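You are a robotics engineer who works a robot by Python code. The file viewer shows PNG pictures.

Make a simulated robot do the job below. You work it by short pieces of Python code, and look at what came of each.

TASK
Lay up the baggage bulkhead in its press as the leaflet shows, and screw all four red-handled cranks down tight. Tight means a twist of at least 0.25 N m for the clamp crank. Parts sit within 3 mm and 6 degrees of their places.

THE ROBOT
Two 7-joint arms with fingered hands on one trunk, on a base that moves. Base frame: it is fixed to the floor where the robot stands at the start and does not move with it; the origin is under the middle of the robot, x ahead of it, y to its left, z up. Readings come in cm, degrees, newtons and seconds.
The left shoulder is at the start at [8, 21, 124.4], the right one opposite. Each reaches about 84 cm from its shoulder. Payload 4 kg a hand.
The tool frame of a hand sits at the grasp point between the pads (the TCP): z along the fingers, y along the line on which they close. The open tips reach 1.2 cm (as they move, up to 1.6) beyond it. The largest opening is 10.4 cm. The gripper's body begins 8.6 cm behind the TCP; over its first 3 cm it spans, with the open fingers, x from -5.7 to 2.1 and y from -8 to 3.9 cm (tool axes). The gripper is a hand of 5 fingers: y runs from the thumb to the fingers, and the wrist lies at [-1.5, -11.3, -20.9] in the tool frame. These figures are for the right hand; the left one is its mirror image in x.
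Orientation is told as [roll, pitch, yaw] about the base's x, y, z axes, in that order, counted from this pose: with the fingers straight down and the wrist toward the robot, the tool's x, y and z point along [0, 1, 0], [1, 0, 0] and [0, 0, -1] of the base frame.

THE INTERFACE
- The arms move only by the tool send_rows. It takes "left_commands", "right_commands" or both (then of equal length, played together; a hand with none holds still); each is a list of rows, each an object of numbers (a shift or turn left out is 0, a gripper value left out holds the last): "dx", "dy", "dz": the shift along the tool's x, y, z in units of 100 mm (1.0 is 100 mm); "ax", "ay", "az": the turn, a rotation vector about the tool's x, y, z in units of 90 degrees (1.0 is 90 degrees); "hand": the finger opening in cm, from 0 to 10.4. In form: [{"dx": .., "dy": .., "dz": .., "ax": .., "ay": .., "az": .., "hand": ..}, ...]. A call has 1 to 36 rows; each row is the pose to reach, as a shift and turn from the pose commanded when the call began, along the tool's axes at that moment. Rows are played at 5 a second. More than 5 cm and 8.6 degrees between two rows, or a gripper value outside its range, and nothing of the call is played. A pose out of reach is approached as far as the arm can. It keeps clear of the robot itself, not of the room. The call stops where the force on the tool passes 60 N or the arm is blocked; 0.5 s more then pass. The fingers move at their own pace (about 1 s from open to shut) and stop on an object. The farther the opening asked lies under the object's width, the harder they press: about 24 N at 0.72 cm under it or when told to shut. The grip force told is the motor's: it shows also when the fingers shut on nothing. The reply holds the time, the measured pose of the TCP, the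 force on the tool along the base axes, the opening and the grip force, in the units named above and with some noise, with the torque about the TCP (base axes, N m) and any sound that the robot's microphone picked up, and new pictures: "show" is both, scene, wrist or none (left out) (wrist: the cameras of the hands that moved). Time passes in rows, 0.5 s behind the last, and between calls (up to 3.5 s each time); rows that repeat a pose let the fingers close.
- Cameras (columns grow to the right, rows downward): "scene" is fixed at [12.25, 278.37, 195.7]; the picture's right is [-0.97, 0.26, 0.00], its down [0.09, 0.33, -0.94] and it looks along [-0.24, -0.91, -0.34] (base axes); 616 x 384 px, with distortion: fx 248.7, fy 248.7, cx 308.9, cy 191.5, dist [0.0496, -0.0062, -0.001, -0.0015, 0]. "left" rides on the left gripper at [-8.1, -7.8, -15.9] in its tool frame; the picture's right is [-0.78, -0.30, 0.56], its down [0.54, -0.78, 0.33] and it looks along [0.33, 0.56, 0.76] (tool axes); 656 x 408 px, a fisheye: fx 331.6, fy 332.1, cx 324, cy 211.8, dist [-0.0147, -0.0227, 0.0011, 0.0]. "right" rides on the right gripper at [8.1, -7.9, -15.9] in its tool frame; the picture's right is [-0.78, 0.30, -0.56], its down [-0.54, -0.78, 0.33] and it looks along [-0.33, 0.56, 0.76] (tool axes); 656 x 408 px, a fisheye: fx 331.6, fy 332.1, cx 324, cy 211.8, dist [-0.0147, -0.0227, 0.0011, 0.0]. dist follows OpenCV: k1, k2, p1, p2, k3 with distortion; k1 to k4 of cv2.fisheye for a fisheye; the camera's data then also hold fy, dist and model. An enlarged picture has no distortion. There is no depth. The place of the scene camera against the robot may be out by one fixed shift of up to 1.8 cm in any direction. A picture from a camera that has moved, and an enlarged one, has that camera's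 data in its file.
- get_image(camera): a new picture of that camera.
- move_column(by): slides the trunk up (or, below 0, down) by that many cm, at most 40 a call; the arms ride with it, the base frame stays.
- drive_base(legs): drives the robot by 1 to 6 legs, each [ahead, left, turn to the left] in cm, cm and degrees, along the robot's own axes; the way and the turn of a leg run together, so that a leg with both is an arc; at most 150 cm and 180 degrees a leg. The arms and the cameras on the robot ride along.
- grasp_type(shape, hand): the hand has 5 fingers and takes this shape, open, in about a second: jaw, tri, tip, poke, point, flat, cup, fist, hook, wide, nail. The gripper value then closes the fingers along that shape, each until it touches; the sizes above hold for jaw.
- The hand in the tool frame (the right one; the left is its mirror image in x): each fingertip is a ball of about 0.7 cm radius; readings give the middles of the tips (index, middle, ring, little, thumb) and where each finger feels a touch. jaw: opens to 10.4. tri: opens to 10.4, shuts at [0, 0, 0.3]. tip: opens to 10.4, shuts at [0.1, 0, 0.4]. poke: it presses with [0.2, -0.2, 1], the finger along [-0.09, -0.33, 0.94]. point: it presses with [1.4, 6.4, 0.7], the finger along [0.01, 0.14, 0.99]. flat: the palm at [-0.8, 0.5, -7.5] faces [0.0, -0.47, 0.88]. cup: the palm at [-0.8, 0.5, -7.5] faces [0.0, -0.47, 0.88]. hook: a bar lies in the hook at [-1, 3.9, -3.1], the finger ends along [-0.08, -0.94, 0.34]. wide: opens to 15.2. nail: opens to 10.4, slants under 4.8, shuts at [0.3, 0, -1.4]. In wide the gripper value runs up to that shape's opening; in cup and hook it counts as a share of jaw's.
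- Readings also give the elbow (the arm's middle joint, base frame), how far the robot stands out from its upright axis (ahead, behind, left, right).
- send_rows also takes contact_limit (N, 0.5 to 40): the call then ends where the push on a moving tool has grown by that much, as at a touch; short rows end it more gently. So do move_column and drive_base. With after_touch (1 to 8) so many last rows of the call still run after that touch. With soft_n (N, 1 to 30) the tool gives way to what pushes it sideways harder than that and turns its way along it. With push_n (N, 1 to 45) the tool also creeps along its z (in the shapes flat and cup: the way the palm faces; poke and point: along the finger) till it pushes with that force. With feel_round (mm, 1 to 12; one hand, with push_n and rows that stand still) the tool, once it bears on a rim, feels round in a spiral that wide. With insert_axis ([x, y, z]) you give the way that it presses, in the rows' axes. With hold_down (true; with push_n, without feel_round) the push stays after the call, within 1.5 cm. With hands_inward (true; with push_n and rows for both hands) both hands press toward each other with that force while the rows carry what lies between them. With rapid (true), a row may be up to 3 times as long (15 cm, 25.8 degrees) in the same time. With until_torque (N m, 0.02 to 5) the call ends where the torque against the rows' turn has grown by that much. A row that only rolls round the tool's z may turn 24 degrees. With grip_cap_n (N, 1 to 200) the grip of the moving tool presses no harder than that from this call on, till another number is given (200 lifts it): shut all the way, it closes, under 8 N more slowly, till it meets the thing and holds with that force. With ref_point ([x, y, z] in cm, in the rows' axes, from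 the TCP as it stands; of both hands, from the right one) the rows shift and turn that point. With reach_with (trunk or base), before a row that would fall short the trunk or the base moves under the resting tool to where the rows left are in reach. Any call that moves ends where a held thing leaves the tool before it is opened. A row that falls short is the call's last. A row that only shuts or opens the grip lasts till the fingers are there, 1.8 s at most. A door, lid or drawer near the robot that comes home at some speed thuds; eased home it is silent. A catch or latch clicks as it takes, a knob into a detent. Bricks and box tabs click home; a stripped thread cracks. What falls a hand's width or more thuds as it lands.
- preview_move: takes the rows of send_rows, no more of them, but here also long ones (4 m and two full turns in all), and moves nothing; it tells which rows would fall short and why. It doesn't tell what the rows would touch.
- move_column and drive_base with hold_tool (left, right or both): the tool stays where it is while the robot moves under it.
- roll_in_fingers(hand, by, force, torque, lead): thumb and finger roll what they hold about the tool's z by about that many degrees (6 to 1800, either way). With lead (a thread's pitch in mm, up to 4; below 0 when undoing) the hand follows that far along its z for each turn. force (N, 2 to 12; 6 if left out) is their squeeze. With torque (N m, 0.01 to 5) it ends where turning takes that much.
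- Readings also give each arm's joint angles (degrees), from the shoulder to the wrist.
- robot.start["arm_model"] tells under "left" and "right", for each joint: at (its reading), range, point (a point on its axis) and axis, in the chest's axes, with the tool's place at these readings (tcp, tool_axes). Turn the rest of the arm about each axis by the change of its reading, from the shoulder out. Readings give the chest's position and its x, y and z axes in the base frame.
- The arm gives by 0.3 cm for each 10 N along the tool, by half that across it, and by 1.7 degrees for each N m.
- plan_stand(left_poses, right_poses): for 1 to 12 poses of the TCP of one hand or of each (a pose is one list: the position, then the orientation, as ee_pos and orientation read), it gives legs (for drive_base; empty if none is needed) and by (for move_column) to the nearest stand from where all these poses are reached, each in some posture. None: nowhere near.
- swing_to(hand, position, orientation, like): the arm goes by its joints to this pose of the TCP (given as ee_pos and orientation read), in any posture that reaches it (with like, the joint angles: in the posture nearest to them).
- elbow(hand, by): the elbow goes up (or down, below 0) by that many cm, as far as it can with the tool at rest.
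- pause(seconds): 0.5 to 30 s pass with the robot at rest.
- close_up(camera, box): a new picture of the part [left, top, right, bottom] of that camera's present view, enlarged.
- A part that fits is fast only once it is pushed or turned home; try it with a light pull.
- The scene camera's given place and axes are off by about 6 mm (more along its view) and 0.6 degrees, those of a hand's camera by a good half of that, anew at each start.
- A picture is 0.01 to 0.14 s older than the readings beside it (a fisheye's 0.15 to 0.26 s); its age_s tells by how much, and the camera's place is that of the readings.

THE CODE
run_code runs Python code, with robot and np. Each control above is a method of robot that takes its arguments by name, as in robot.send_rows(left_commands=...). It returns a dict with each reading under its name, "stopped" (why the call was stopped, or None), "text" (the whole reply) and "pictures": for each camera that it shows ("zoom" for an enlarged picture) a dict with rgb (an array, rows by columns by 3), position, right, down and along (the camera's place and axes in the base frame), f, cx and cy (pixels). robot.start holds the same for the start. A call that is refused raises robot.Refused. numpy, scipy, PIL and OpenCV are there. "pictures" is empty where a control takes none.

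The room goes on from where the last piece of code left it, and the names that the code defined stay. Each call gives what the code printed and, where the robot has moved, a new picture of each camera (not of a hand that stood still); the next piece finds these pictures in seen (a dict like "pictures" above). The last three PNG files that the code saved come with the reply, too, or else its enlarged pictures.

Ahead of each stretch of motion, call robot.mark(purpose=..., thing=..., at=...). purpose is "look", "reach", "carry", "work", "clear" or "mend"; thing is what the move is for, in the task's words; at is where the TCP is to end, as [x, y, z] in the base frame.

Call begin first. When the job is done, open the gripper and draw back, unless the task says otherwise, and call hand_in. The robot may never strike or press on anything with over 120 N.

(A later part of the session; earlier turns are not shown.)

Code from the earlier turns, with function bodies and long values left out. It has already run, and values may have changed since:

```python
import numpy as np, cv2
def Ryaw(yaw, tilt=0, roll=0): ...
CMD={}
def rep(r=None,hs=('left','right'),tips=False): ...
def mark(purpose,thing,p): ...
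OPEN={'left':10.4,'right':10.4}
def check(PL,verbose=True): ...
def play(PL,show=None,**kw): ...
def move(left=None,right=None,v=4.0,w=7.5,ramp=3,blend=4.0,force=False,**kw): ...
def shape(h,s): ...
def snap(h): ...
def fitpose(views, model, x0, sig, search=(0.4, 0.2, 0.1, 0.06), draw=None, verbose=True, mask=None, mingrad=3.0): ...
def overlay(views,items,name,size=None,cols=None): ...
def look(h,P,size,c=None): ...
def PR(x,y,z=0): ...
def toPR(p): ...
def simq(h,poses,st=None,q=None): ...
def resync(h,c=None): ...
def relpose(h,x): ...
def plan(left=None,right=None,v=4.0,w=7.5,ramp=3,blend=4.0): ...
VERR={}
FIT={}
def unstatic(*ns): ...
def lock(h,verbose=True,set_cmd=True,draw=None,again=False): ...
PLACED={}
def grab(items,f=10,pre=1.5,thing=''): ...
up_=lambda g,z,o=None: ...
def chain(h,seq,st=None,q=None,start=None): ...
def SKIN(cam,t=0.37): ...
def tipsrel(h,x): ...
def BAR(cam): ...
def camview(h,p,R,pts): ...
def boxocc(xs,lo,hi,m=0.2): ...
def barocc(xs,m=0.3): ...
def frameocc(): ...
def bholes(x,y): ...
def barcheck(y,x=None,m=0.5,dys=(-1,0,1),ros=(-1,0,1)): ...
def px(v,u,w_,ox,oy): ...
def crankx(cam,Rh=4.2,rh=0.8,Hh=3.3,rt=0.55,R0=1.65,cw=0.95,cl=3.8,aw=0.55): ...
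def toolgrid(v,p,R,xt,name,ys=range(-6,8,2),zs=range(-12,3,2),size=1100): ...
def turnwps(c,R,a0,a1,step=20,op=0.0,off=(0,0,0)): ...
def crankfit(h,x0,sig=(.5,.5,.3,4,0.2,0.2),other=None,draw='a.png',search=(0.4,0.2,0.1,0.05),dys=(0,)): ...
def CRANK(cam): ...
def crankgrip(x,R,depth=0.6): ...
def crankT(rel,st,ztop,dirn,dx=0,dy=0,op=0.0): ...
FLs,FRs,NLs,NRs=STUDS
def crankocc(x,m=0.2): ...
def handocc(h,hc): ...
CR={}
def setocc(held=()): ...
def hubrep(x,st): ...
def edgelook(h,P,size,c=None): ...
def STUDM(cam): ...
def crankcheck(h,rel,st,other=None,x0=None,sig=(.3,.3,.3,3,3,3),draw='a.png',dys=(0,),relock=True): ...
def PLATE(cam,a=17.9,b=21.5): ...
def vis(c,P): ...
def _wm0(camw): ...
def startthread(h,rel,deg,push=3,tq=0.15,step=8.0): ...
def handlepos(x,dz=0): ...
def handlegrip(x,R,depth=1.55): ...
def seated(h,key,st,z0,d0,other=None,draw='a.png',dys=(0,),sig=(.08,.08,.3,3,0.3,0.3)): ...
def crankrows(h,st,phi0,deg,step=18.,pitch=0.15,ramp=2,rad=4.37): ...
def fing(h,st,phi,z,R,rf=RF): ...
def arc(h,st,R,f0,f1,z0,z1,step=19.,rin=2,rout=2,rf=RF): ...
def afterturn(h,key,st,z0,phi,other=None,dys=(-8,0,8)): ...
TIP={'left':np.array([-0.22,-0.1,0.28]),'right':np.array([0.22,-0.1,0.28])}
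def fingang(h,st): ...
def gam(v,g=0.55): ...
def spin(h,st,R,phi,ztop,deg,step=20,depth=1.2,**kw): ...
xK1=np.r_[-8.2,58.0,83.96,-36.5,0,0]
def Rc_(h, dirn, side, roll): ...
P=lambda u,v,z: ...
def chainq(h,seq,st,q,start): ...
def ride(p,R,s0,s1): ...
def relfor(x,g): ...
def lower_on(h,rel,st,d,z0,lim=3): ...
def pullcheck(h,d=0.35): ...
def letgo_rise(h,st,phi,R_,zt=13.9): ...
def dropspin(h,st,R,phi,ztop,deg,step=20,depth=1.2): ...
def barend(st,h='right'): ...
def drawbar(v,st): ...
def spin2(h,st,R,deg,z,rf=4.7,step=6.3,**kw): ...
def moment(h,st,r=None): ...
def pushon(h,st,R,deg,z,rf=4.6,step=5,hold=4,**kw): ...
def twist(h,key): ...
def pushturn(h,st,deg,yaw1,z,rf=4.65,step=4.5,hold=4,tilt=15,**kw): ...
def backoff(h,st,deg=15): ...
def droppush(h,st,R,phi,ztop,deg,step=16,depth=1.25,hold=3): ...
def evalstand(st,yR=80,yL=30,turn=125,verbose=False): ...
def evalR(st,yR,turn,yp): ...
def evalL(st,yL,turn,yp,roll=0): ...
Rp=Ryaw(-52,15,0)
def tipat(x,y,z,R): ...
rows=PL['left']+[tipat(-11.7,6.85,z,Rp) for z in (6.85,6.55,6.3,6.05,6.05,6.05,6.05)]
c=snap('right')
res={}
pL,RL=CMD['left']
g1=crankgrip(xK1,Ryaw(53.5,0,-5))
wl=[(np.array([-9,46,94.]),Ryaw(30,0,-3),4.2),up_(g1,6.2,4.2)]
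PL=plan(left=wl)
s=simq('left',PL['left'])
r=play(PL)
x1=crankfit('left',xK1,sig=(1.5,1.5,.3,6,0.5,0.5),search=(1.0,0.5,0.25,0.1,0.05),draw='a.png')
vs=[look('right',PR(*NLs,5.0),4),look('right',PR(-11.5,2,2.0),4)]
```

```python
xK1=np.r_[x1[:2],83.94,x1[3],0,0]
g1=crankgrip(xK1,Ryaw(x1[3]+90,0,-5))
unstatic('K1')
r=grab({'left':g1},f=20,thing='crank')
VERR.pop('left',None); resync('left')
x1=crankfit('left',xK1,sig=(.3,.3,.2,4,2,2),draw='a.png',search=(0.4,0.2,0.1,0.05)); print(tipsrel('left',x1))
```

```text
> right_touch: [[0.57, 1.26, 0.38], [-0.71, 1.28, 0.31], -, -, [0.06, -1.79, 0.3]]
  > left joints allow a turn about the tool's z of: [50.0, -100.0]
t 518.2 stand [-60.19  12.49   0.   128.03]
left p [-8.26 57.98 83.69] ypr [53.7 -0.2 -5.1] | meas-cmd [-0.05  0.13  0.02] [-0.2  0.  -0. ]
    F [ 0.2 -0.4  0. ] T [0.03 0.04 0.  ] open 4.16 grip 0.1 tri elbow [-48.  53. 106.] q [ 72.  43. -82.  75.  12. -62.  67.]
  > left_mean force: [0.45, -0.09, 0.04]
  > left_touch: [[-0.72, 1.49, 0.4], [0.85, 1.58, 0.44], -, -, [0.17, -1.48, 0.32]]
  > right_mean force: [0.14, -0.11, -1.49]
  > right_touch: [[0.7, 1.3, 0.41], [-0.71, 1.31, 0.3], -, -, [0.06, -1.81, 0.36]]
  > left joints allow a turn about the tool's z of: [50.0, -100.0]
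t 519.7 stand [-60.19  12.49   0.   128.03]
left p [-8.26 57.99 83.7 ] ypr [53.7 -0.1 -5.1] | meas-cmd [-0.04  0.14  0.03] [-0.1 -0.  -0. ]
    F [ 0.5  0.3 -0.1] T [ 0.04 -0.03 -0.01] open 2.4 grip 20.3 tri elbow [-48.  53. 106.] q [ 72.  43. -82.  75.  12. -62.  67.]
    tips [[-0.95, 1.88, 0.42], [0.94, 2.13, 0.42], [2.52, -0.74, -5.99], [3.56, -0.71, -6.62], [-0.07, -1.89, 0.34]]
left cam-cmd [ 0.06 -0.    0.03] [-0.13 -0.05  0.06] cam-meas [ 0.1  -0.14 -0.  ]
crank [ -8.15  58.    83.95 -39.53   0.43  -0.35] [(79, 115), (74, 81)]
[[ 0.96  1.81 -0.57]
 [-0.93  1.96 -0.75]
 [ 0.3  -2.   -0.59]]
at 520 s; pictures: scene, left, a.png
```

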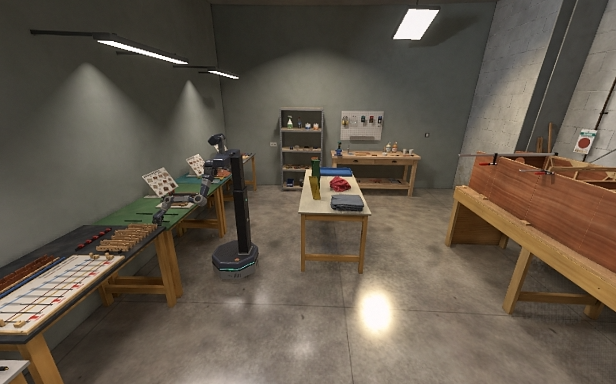

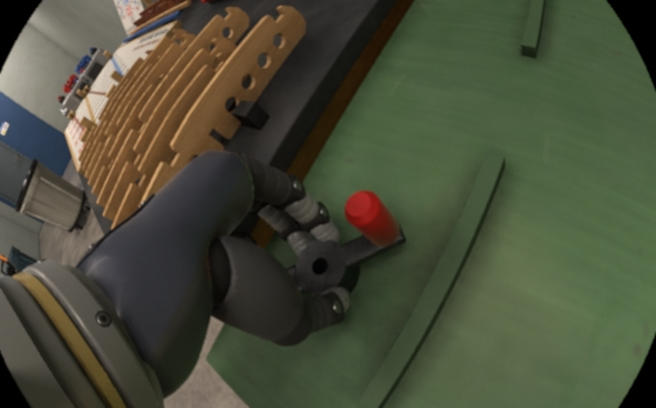

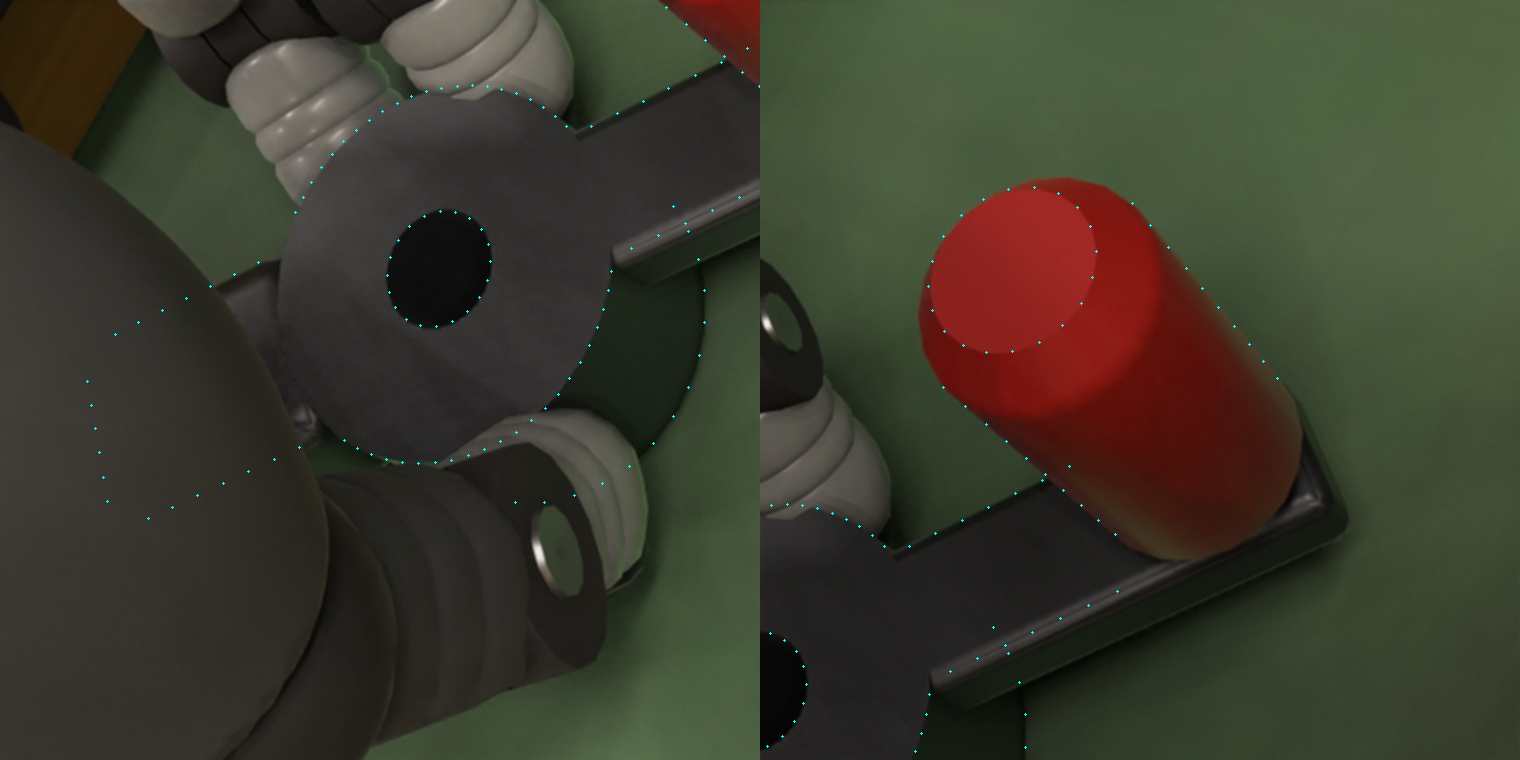

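```python
x1[4:]=0; rel1=relpose('left',x1)
pL,RL=CMD['left']; T=crankT(rel1,NLs,10.3,-95)
wl=[(pL+[-0.3,-0.5,4.5],RL,0.0),(np.array([-11,38,93.]),Ryaw(30,0,-5),0.0),up_(T,0.8,0),T]
PL=plan(left=wl); s=simq('left',PL['left']); print(len(s),s[:,3].min().round(),s[:,4].max().round(2),s[-1].round()); assert check(PL) and s[:,3].min()>5
c=PR(*NLs,7.7); T2=crankT(rel1,NLs,7.7,-95); chain('left',[('down',[T2]),('turn',turnwps(c,T2[1],0,-130,off=T2[0]-c))],q=np.radians(s[-1,5:]),start=T)
mark('carry','crank',T[0]); r=play(PL); rep(r,('left',))
VERR.pop('left',None); resync('left'); VERR.pop('right',None)
x=crankcheck('left',rel1,NLs,other='right')
```

```text
18 26.0 0.0 [-31.  39. 107.  29.   0.   9.  47. -79.  94.  13. -86.  74.]
    down minmargin 30.0 err 0.0 min elbow z 107.0 [-32.  39. 107.  33.   0.  10.  45. -81.  92.  11. -82.  75.]
    turn minmargin 30.0 err 0.0 min elbow z 107.0 [-25.  35. 117.  30.   0.  -2.  68. -80.  42. 105. -85. -92.]
  > left_touch: [[-0.68, 1.54, 0.35], [0.73, 1.64, 0.42], -, -, [0.14, -1.38, 0.27]]
  > right_touch: [[0.69, 1.42, 0.36], [-0.54, 1.17, 0.4], -, -, [0.05, -1.73, 0.29]]
  > left joints allow a turn about the tool's z of: [220.0, -110.0]
t 524.4 stand [-60.19  12.49   0.   128.11]
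left p [-14.53   6.45  93.68] ypr [-1.4 -0.  -4.9] | meas-cmd [-0.05  0.06 -0.12] [ 0.2 -0.1  0.3]
    F [ 0.2  0.2 -1. ] T [-0.01 -0.    0.02] open 2.33 grip 20.2 tri elbow [-31.  39. 107.] q [ 10.  47. -80.  95.  12. -87.  75.]
left cam-cmd [-0.1   0.01 -0.03] [ 0.15 -0.06  0.35] cam-meas [-0.05 -0.05  0.09]
lock left [(58, 82), (45, 49), (28, 48), (20, 36), (20, 32), (19, 19)] err [ 0.09 -0.02  0.03  0.02 -0.02  0.03]
   actual-cmd [ 0.06 -0.03 -0.01] [ 0.   -0.08 -0.06]
crank [-14.37   6.44  93.93 -94.62   1.55  -1.22] [(75, 116), (75, 152)]
hub bottom - stud [-0.06  0.02  8.18] axis tilt xy [ 1.1 -1.6] dir -94.6
at 524 s; pictures: scene, left, a.png
```

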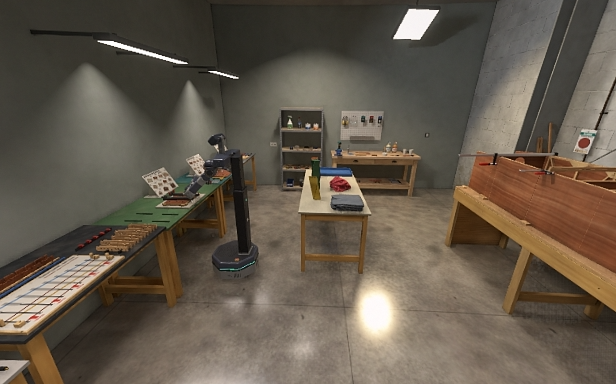

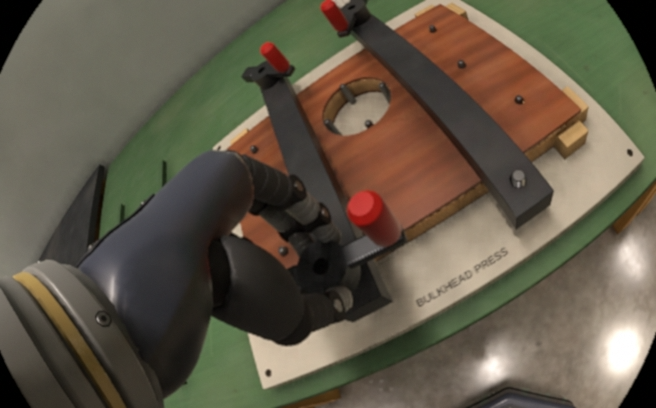

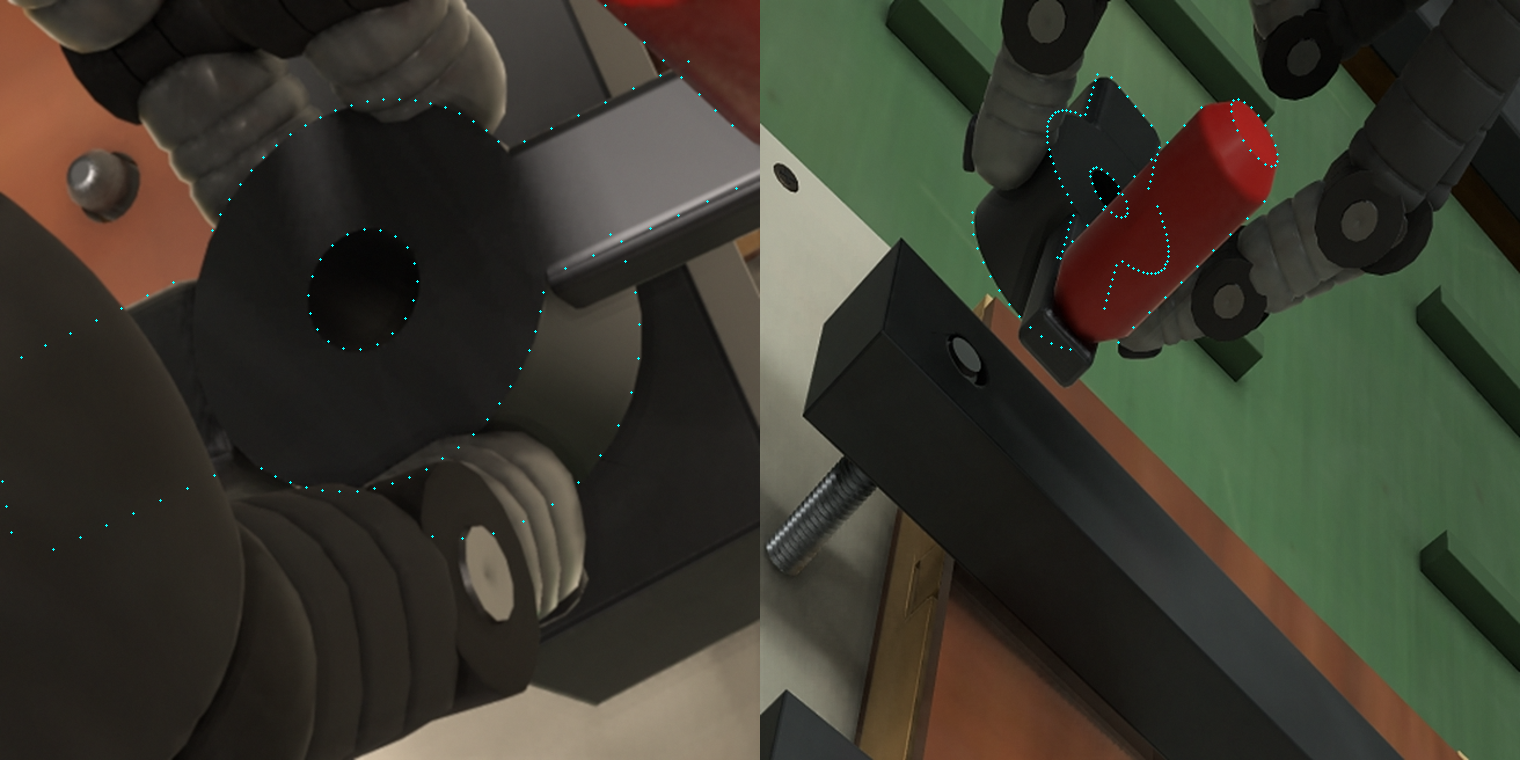

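```python
rel1=relpose('left',x)
r=lower_on('left',rel1,NLs,-95,10.18)
VERR.pop('left',None); resync('left')
x=crankcheck('left',rel1,NLs,other='right')
```

```text
STOPPED: stopped in row 9 (left hand): the force on the tool changed by as much as was asked; the commanded pose now lies on the row's line, as far along as the tool got
  > left_touch: [[-0.55, 1.49, 0.41], [0.77, 1.55, 0.3], -, -, [0.06, -1.44, 0.27]]
  > right_touch: [[0.72, 1.39, 0.41], [-0.63, 1.21, 0.41], -, -, [0.13, -1.65, 0.22]]
  > left joints allow a turn about the tool's z of: [220.0, -120.0]
  > stopped in row 9 (left hand): the force on the tool changed by as much as was asked; the commanded pose now lies on the row's line, as far along as the tool got
t 526.9 stand [-60.19  12.49   0.   128.09]
left p [-14.42   6.5   91.42] ypr [-1.8  1.4 -6.6] | meas-cmd [0. 0. 0.] [0. 0. 0.]
    F [ 0.5 -1.   1. ] T [-0.01 -0.04  0.01] open 2.35 grip 20.1 tri elbow [-32.  40. 106.] q [ 13.  44. -83.  94.   9. -81.  76.]
    tips [[-0.82, 1.95, 0.41], [0.88, 2.07, 0.36], [2.49, -0.39, -6.65], [3.68, -0.61, -7.05], [-0.11, -1.9, 0.35]]
left cam-cmd [-0.06 -0.2  -0.11] [ 0.04  0.14 -0.11] cam-meas [-0.06 -0.2  -0.11]
lock left [(53, 77), (50, 53), (15, 36), (20, 34), (20, 31), (15, 27)] err [-0.07 -0.05  0.04 -0.03  0.03  0.09]
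   actual-cmd [ 0.02  0.09 -0.07] [0.09 0.04 0.02]
crank [-14.35   6.49  91.4  -95.39   0.37   0.34] [(60, 114), (74, 152)]
hub bottom - stud [0.01 0.03 5.64] axis tilt xy [-0.4 -0.3] dir -95.4
at 527 s; pictures: scene, left, a.png
```

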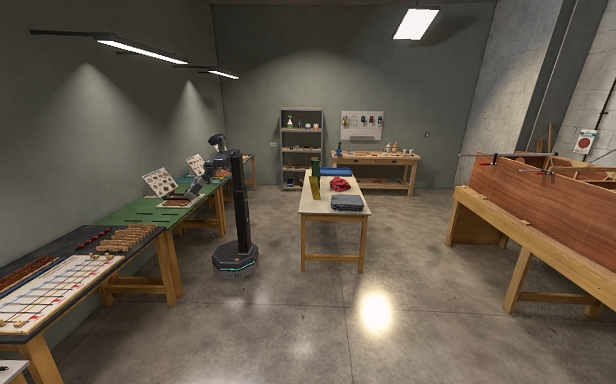

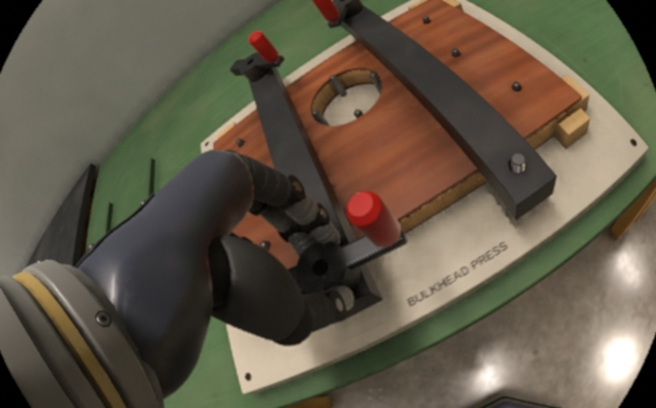

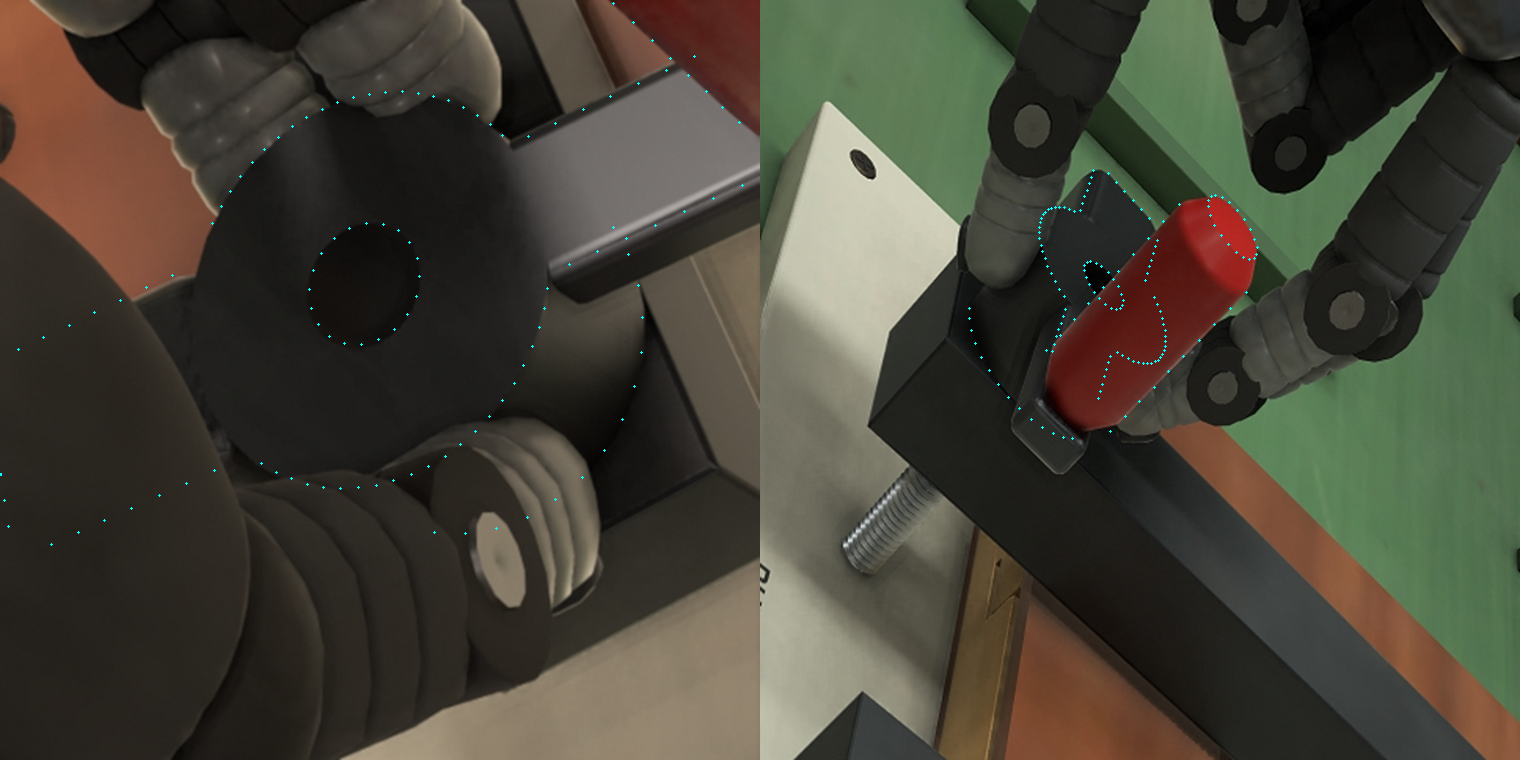

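```python
rel1=relpose('left',x)
r=startthread('left',rel1,128,push=5,tq=0.25)
VERR.pop('left',None); resync('left')
x=crankcheck('left',rel1,NLs,other='right')
```

```text
min margin 30.0 err 0.0
  > left_touch: [[-0.72, 1.36, 0.31], [0.74, 1.62, 0.3], -, -, [0.06, -1.46, 0.34]]
  > right_touch: [[0.65, 1.44, 0.43], [-0.61, 1.27, 0.43], -, -, [0.17, -1.75, 0.33]]
  > left joints allow a turn about the tool's z of: [30.0, -240.0]
t 530.6 stand [-60.19  12.49   0.   128.09]
left p [-14.33   6.73  91.14] ypr [-129.9    1.3   -6.1] | meas-cmd [ 0.03  0.11 -0.1 ] [-0.3 -0.2 -0. ]
    F [1.7 1.8 2.3] T [ 0.05 -0.05  0.06] open 2.47 grip 19.5 tri elbow [-25.  35. 116.] q [ -0.  66. -77.  42. 103. -86. -90.]
    tips [[-0.9, 1.74, 0.25], [0.88, 2.07, 0.36], [2.49, -0.39, -6.65], [3.68, -0.61, -7.05], [-0.11, -1.9, 0.35]]
left cam-cmd [ 0.13 -0.01 -0.07] [-0.15 -0.32 -0.08] cam-meas [ 0.1  -0.11  0.03]
lock left [(3, 36), (4, 33), (1, 11)] err [-0.   -0.04  0.01  0.06  0.08  0.14]
   actual-cmd [ 0.02 -0.02 -0.16] [-0.04 -0.02  0.01]
crank [-14.12   6.45  91.22 136.91   2.58  -1.11] [(63, 111), (24, 124)]
hub bottom - stud [ 0.32 -0.06  5.47] axis tilt xy [-2.6  1. ] dir 136.9
at 531 s; pictures: scene, left, a.png
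```

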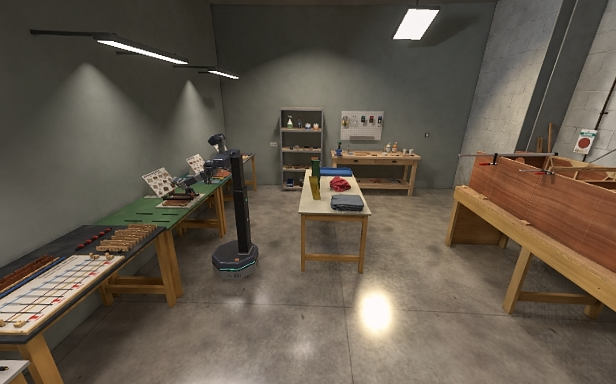

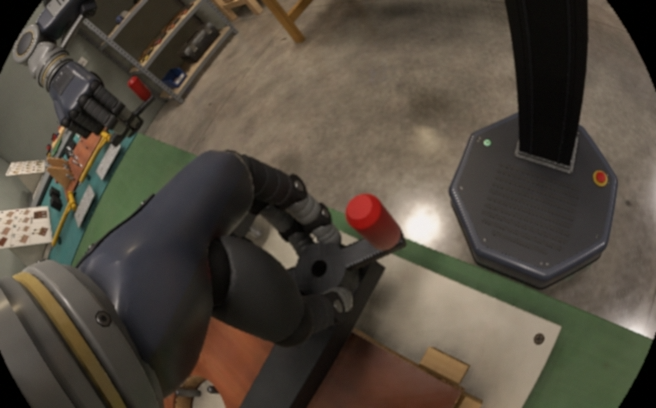

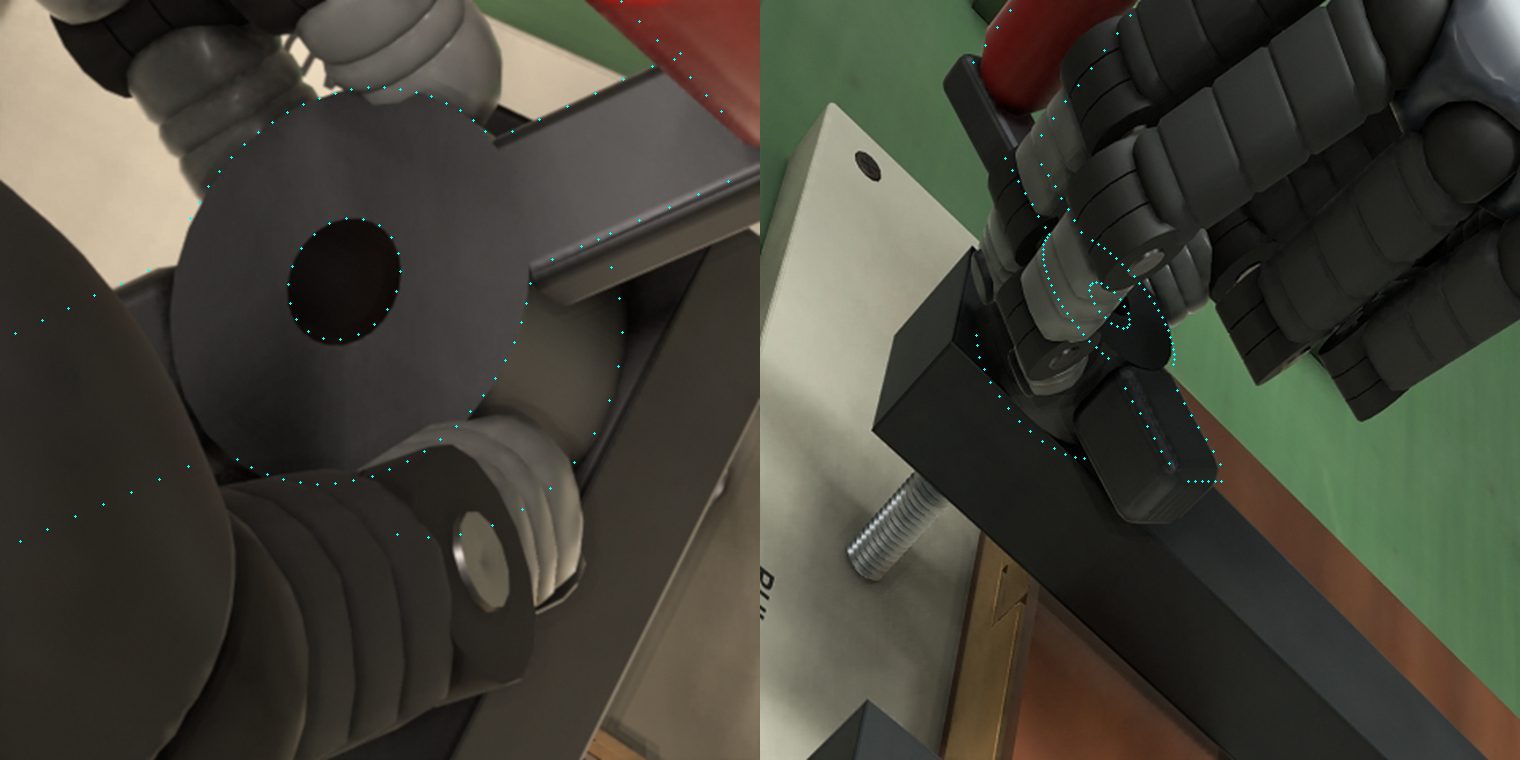

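```python
VERR.pop('left',None); resync('left')
r=pullcheck('left',0.4)
VERR.pop('right',None); lock('right',again=True)
v=look('right',PR(*NLs,6.5),5); xx=fitpose([v],CRANK,np.r_[PR(*NLs,7.63),138,0,0],(.05,.05,.3,4,.3,.3),search=(0.3,0.15,0.08,0.05),verbose=False); print(toPR(xx[:3]).round(2),xx[3:].round(1),FIT['inl']); overlay([v],[(CRANK,xx)],'a.png')
```

```text
left cam-cmd [-0.02  0.02  0.16] [ 0.04  0.02 -0.01] cam-meas [ 0.1  -0.11  0.03]
  > left_mean force: [-0.27, 0.35, -4.21]
  > left_touch: [[-0.68, 1.4, 0.32], [0.75, 1.56, 0.27], -, -, [0.11, -1.54, 0.31]]
  > right_mean force: [0.38, -0.18, -1.0]
  > right_touch: [[0.68, 1.41, 0.3], [-0.69, 1.27, 0.39], -, -, [0.11, -1.74, 0.25]]
  > left joints allow a turn about the tool's z of: [30.0, -240.0]
t 531.5 stand [-60.19  12.49   0.   128.22]
left p [-14.38   6.74  91.09] ypr [-130.     1.1   -6.4] | meas-cmd [-0.14  0.12 -0.48] [ 0.2  0.2 -0. ]
    F [-0.6  0.9 -4.4] T [ 0.04 -0.02  0.05] open 2.36 grip 20.0 tri elbow [-25.  35. 116.] q [ -0.  66. -77.  42. 103. -86. -90.]
lock right [(43, 76), (10, 45), (34, 46), (11, 11)] err [ 0.01  0.29 -0.03 -0.1   0.13  0.28]
   actual-cmd [ 0.06 -0.01 -0.24] [ 0.24 -0.23  0.09]
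[-14.22   6.77   7.61] [137.5  -1.7  -0.4] [(48, 119)]
at 532 s; pictures: scene, a.png
```

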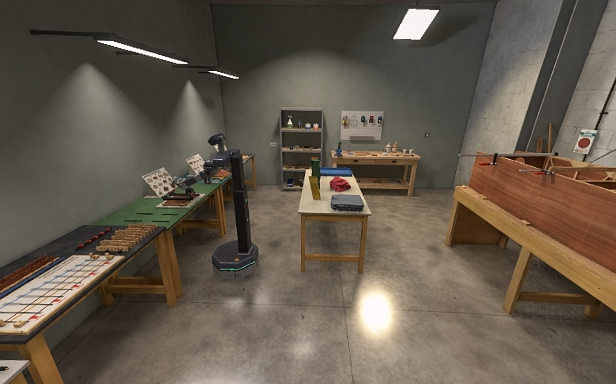

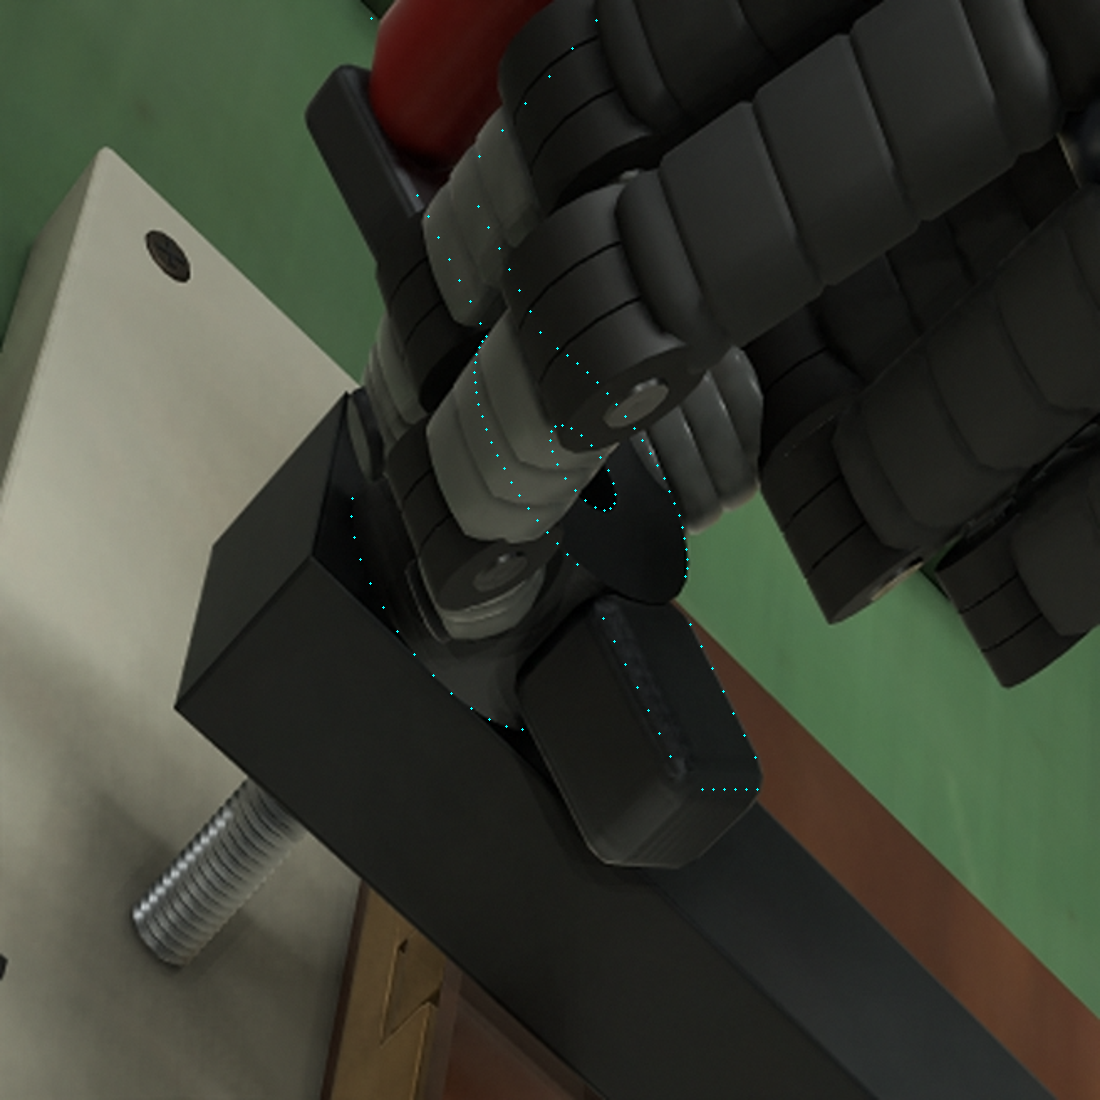

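```python
CR['NL']=np.r_[PR(*NLs,7.62),137.5,0,0]
R3_=Ryaw(-100,15,0)
first,top=letgo_rise('left',NLs,137.5,R3_)
mark('clear','crank',top[0]); r=play({'left':first}); rep(r,('left',),True)
pL,RL=CMD['left']
r=move(left=[(pL+[0,0,4.8],RL,4.3),(top[0],R3_,4.3)]); 
mark('reach','crank',top[0]); shape('left','poke')
VERR.pop('left',None); resync('left'); VERR.pop('right',None)
x=afterturn('left','NL',NLs,7.62,137.5,other='right',dys=(0,))
```

```text
> left_mean force: [0.09, 0.06, 0.0]
  > right_mean force: [-0.05, 0.01, -1.5]
  > right_touch: [[0.65, 1.4, 0.5], [-0.62, 1.37, 0.34], -, -, [0.11, -1.67, 0.29]]
  > left joints allow a turn about the tool's z of: [30.0, -240.0]
t 533.6 stand [-60.19  12.49   0.   128.23]
left p [-14.33   6.79  91.01] ypr [-130.     1.3   -6.4] | meas-cmd [-0.09  0.17 -0.26] [ 0.   0.3 -0. ]
    F [-0.1  0.4 -0.5] T [-0.04 -0.02  0.  ] open 4.38 grip 0.0 tri elbow [-25.  35. 115.] q [ -1.  66. -76.  42. 103. -86. -90.]
    tips [[-0.79, 2.91, 0.36], [0.88, 2.81, 0.27], [2.48, -0.64, -5.67], [3.69, -0.84, -6.25], [0.0, -2.9, 0.33]]
  > right_touch: [[0.7, 1.44, 0.39], [-0.57, 1.3, 0.41], -, -, [0.11, -1.73, 0.3]]
  > left joints allow a turn about the tool's z of: [130.0, -200.0]
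t 535.7 stand [-60.19  12.49   0.   128.1 ]
left p [-18.66   7.3   97.82] ypr [-99.9  14.7  -0.3] | meas-cmd [-0.19  0.16 -0.13] [0.3 0.2 0. ]
    F [ 0.  -0.1  1.1] T [ 0.01 -0.01  0.03] open 4.42 grip 0.1 tri elbow [-32.  47. 110.] q [ 30.  54. -78.  86.  95. -65. -57.]
  > right_touch: [[0.73, 1.45, 0.41], [-0.6, 1.25, 0.4], -, -, [0.08, -1.79, 0.25]]
t 537.3 stand [-60.19  12.49   0.   128.1 ]
left p [-18.64   7.33  97.8 ] ypr [-100.    14.7   -0.3] | meas-cmd [-0.16  0.19 -0.15] [ 0.3  0.2 -0.1]
    F [0.3 0.9 0.1] T [0.01 0.   0.03] open 0.0 grip 0.1 poke elbow [-32.  47. 110.] q [ 30.  54. -78.  86.  95. -65. -57.]
    tips [[-0.17, 0.65, 0.53], [0.91, -0.41, -4.59], [2.51, -0.71, -5.24], [3.76, -0.91, -5.49], [-1.06, 0.06, -3.86]]
left cam-cmd [-0.17 -0.01 -0.31] [ 0.25  0.4  -0.19] cam-meas [-0.01 -0.2  -0.16]
lock left [(28, 30), (18, 24), (13, 13)] err [ 0.11 -0.07  0.04 -0.05  0.01 -0.02]
   actual-cmd [ 0.03 -0.03  0.07] [-0.12 -0.04 -0.05]
crank [-14.28   6.43  91.32 135.     0.12   0.2 ] [(91, 152), (69, 122)]
hub bottom - stud [ 0.06 -0.05  5.57] axis tilt xy [0.1 0.2] dir 135.0
at 537 s; pictures: scene, left, a.png
```

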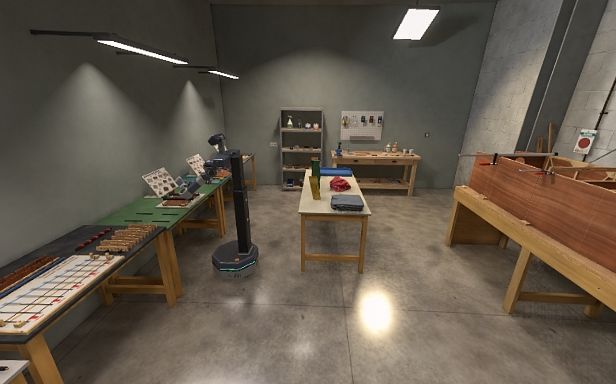

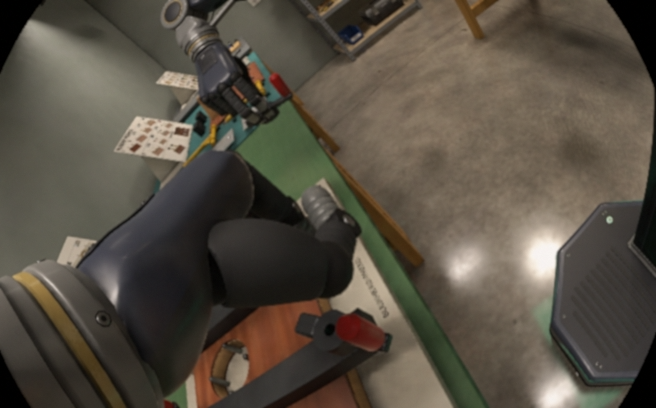

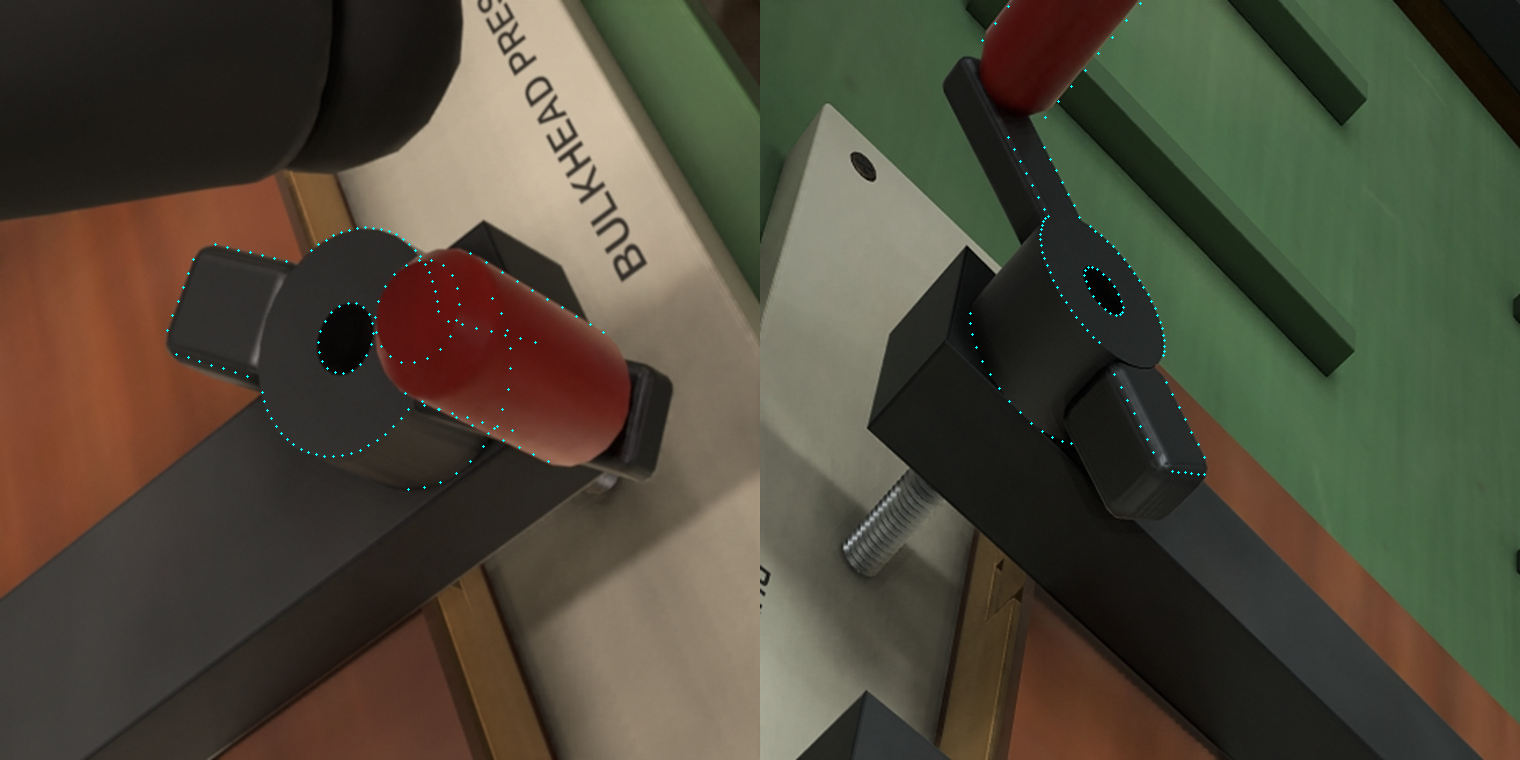

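```python
r=droppush('left',NLs,R3_,135,7.6,100,step=18)
VERR.pop('left',None); VERR.pop('right',None)
fa=fingang('left',NLs); x=afterturn('left','NL',NLs,7.56,fa[0]-19,other='right'); print(fingang('left',NLs)); twist('left','NL')
```

```text
15 46.0 109.0
  > left_mean force: [-3.06, 1.51, -0.01]
  > left_touch: [[0.31, 0.6, 0.66], -, -, -, -]
  > right_mean force: [0.08, 0.28, -1.1]
  > right_touch: [[0.69, 1.36, 0.37], [-0.6, 1.23, 0.46], -, -, [0.14, -1.74, 0.38]]
  > left joints allow a turn about the tool's z of: [100.0, -230.0]
t 540.5 stand [-60.19  12.49   0.   128.09]
left p [-11.61  10.02  94.4 ] ypr [-99.8  15.1  -0.2] | meas-cmd [-0.25  0.07  0.04] [-0.1  0.2  0.1]
    F [-3.5 -0.1 -0.7] T [-0.    0.01 -0.03] open 0.0 grip 0.1 poke elbow [-30.  45. 111.] q [ 24.  56. -73.  66. 101. -69. -74.]
    tips [[-0.17, 0.14, 0.34], [0.84, -0.42, -4.69], [2.58, -0.76, -5.63], [3.72, -0.87, -6.18], [-0.64, -0.32, -4.03]]
lock left [(66, 95), (32, 36), (17, 31), (14, 14), (9, 10)] err [ 0.1  -0.51  0.3   0.35 -0.05 -0.  ]
   actual-cmd [-0.3  -0.08 -0.09] [-0.31 -0.29  0.13]
crank [-14.38   6.48  91.28  30.56  -0.29  -0.16] [(101, 147), (90, 152)]
hub bottom - stud [-0.02  0.01  5.52] axis tilt xy [-0.3 -0. ] dir 30.6
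(np.float64(54.52571948947556), np.float64(4.255814775187467), np.float64(10.220740588321817))
F bench [-3.37  0.54 -0.01] handle 30.6 twist 0.118 (at handle centre 0.095 )
at 541 s; pictures: scene, left, a.png
```

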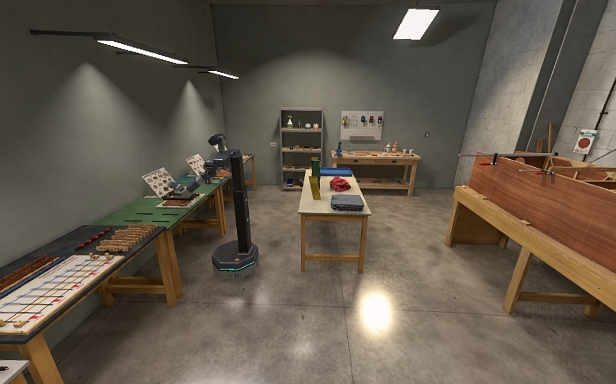

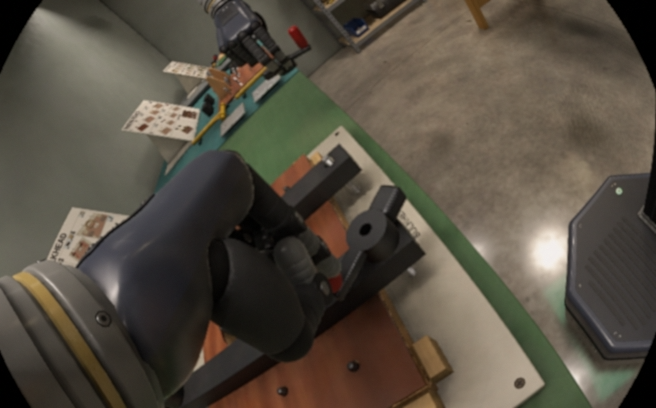

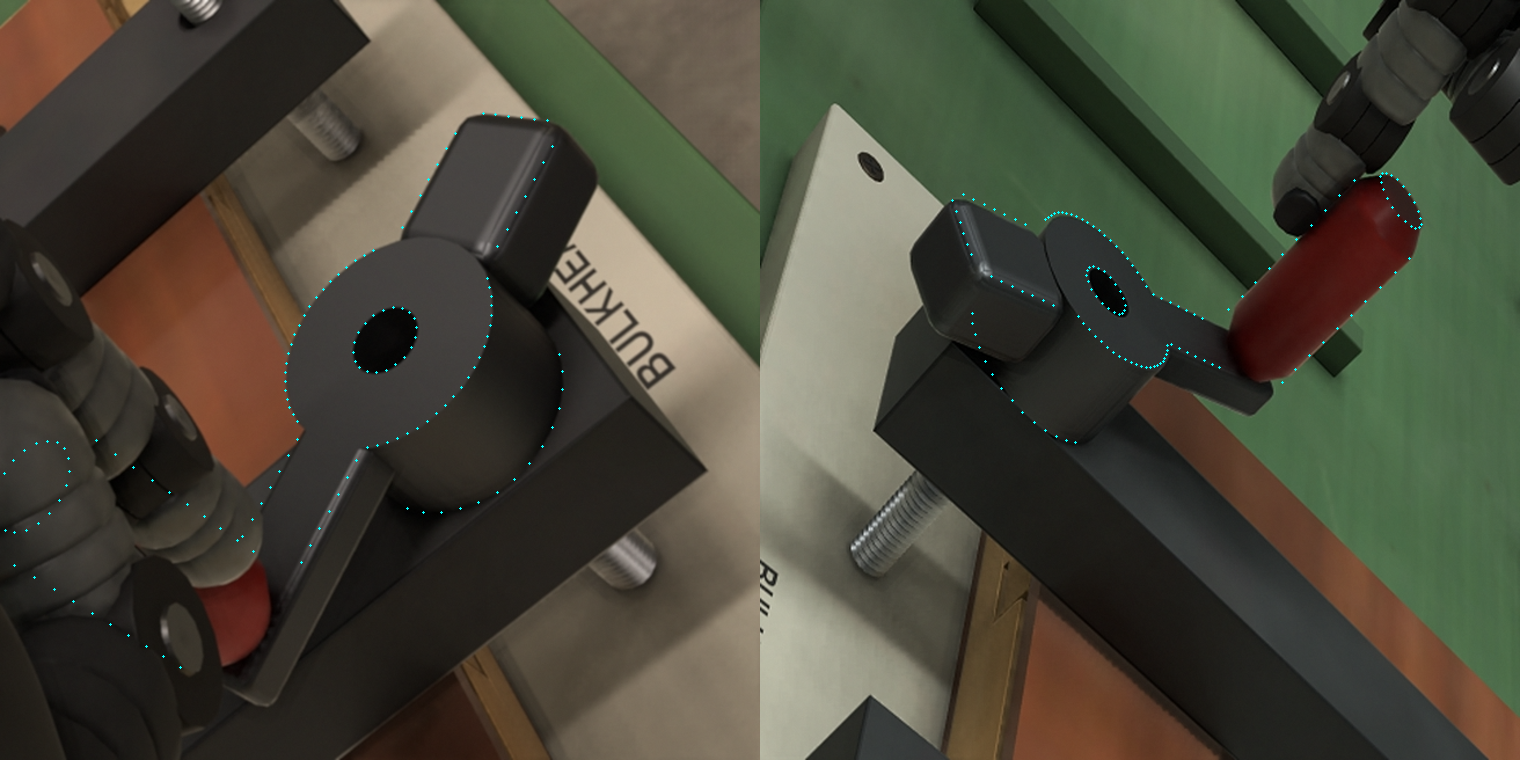

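```python
def softpath(h,st,R,ph0,ph1,z0,z1,Ft,rf=4.85,step=15,lag=19,rin=2,rout=3):
    # rows by handle angle; leads the hand where the load bends the finger
    f0,r0,zc=fingang(h,st); lag0=((f0-ph0+180)%360-180); n=1
    def prof(N):
        k=np.arange(N)+1.; return np.minimum(1,np.minimum(k/rin,(N+1-k)/rout))
    while prof(n).sum()*step<abs(ph1-ph0)-1e-6: n+=1
    s=np.cumsum(prof(n)); s/=s[-1]; rows=[]; yt=R[:,1].copy(); yt[2]=0; yt/=np.linalg.norm(yt)
    for i,t in enumerate(s):
        ph=ph0+(ph1-ph0)*t; w=min(1,(i+1)/3); a=np.radians(ph+115); fl=max(0,-(np.cos(a)*yt[0]+np.sin(a)*yt[1]))*Ft
        d=min(1.5,fl/2.4)*w
        p,_=fing(h,st,ph+lag0+(lag-lag0)*w,zc+(z0+(z1-z0)*t-zc)*w,R,r0+(rf-r0)*w)
        rows.append((p+d*yt-[0,0,0.3*d],R,0.0))
    return rows
rows=softpath('left',NLs,R3_,30.6,45-360,10.25,10.1,2.5); rows+=[rows[-1]]*3
s=simq('left',rows); print(len(rows),s[:,3].min().round()); assert check({'left':rows})
mark('work','crank',rows[-1][0]); r=play({'left':rows}); rep(r,('left',),True)
VERR.pop('left',None); VERR.pop('right',None)
fa=fingang('left',NLs); x=afterturn('left','NL',NLs,7.4,fa[0]-19,other='right'); print(fingang('left',NLs)); twist('left','NL')
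```

```text
28 46.0
  > left_mean force: [0.06, -0.24, -0.01]
  > right_mean force: [-0.35, 0.07, -0.91]
  > right_touch: [[0.67, 1.45, 0.4], [-0.62, 1.31, 0.35], -, -, [0.11, -1.72, 0.25]]
  > left joints allow a turn about the tool's z of: [100.0, -220.0]
t 546.2 stand [-60.19  12.49   0.   128.12]
left p [-11.68  10.81  94.29] ypr [-99.7  14.5  -0.3] | meas-cmd [0.36 0.22 0.19] [0.5 0.2 0.2]
    F [-0.1 -0.8  0.9] T [ 0.02 -0.    0.05] open 0.0 grip 0.0 poke elbow [-31.  46. 111.] q [ 26.  56. -74.  67. 102. -69. -73.]
    tips [[-0.2, 0.14, 0.38], [0.84, -0.42, -4.69], [2.58, -0.76, -5.63], [3.72, -0.87, -6.18], [-0.64, -0.32, -4.03]]
lock left [(61, 93), (39, 43), (19, 31), (15, 15), (9, 10)] err [ 0.11 -0.44  0.3   0.32 -0.01  0.1 ]
   actual-cmd [ 0.21 -0.03  0.08] [ 0.24 -0.23  0.19]
crank [-14.37   6.48  91.24  39.16   0.28  -0.  ] [(63, 152), (45, 152)]
hub bottom - stud [-0.03 -0.    5.49] axis tilt xy [0.2 0.2] dir 39.2
(np.float64(60.95023080450167), np.float64(4.748138452066883), np.float64(10.128899197569396))
F bench [ 0.13 -0.21 -0.01] handle 39.2 twist -0.01 (at handle centre -0.011 )
at 546 s; pictures: scene, left, a.png
```

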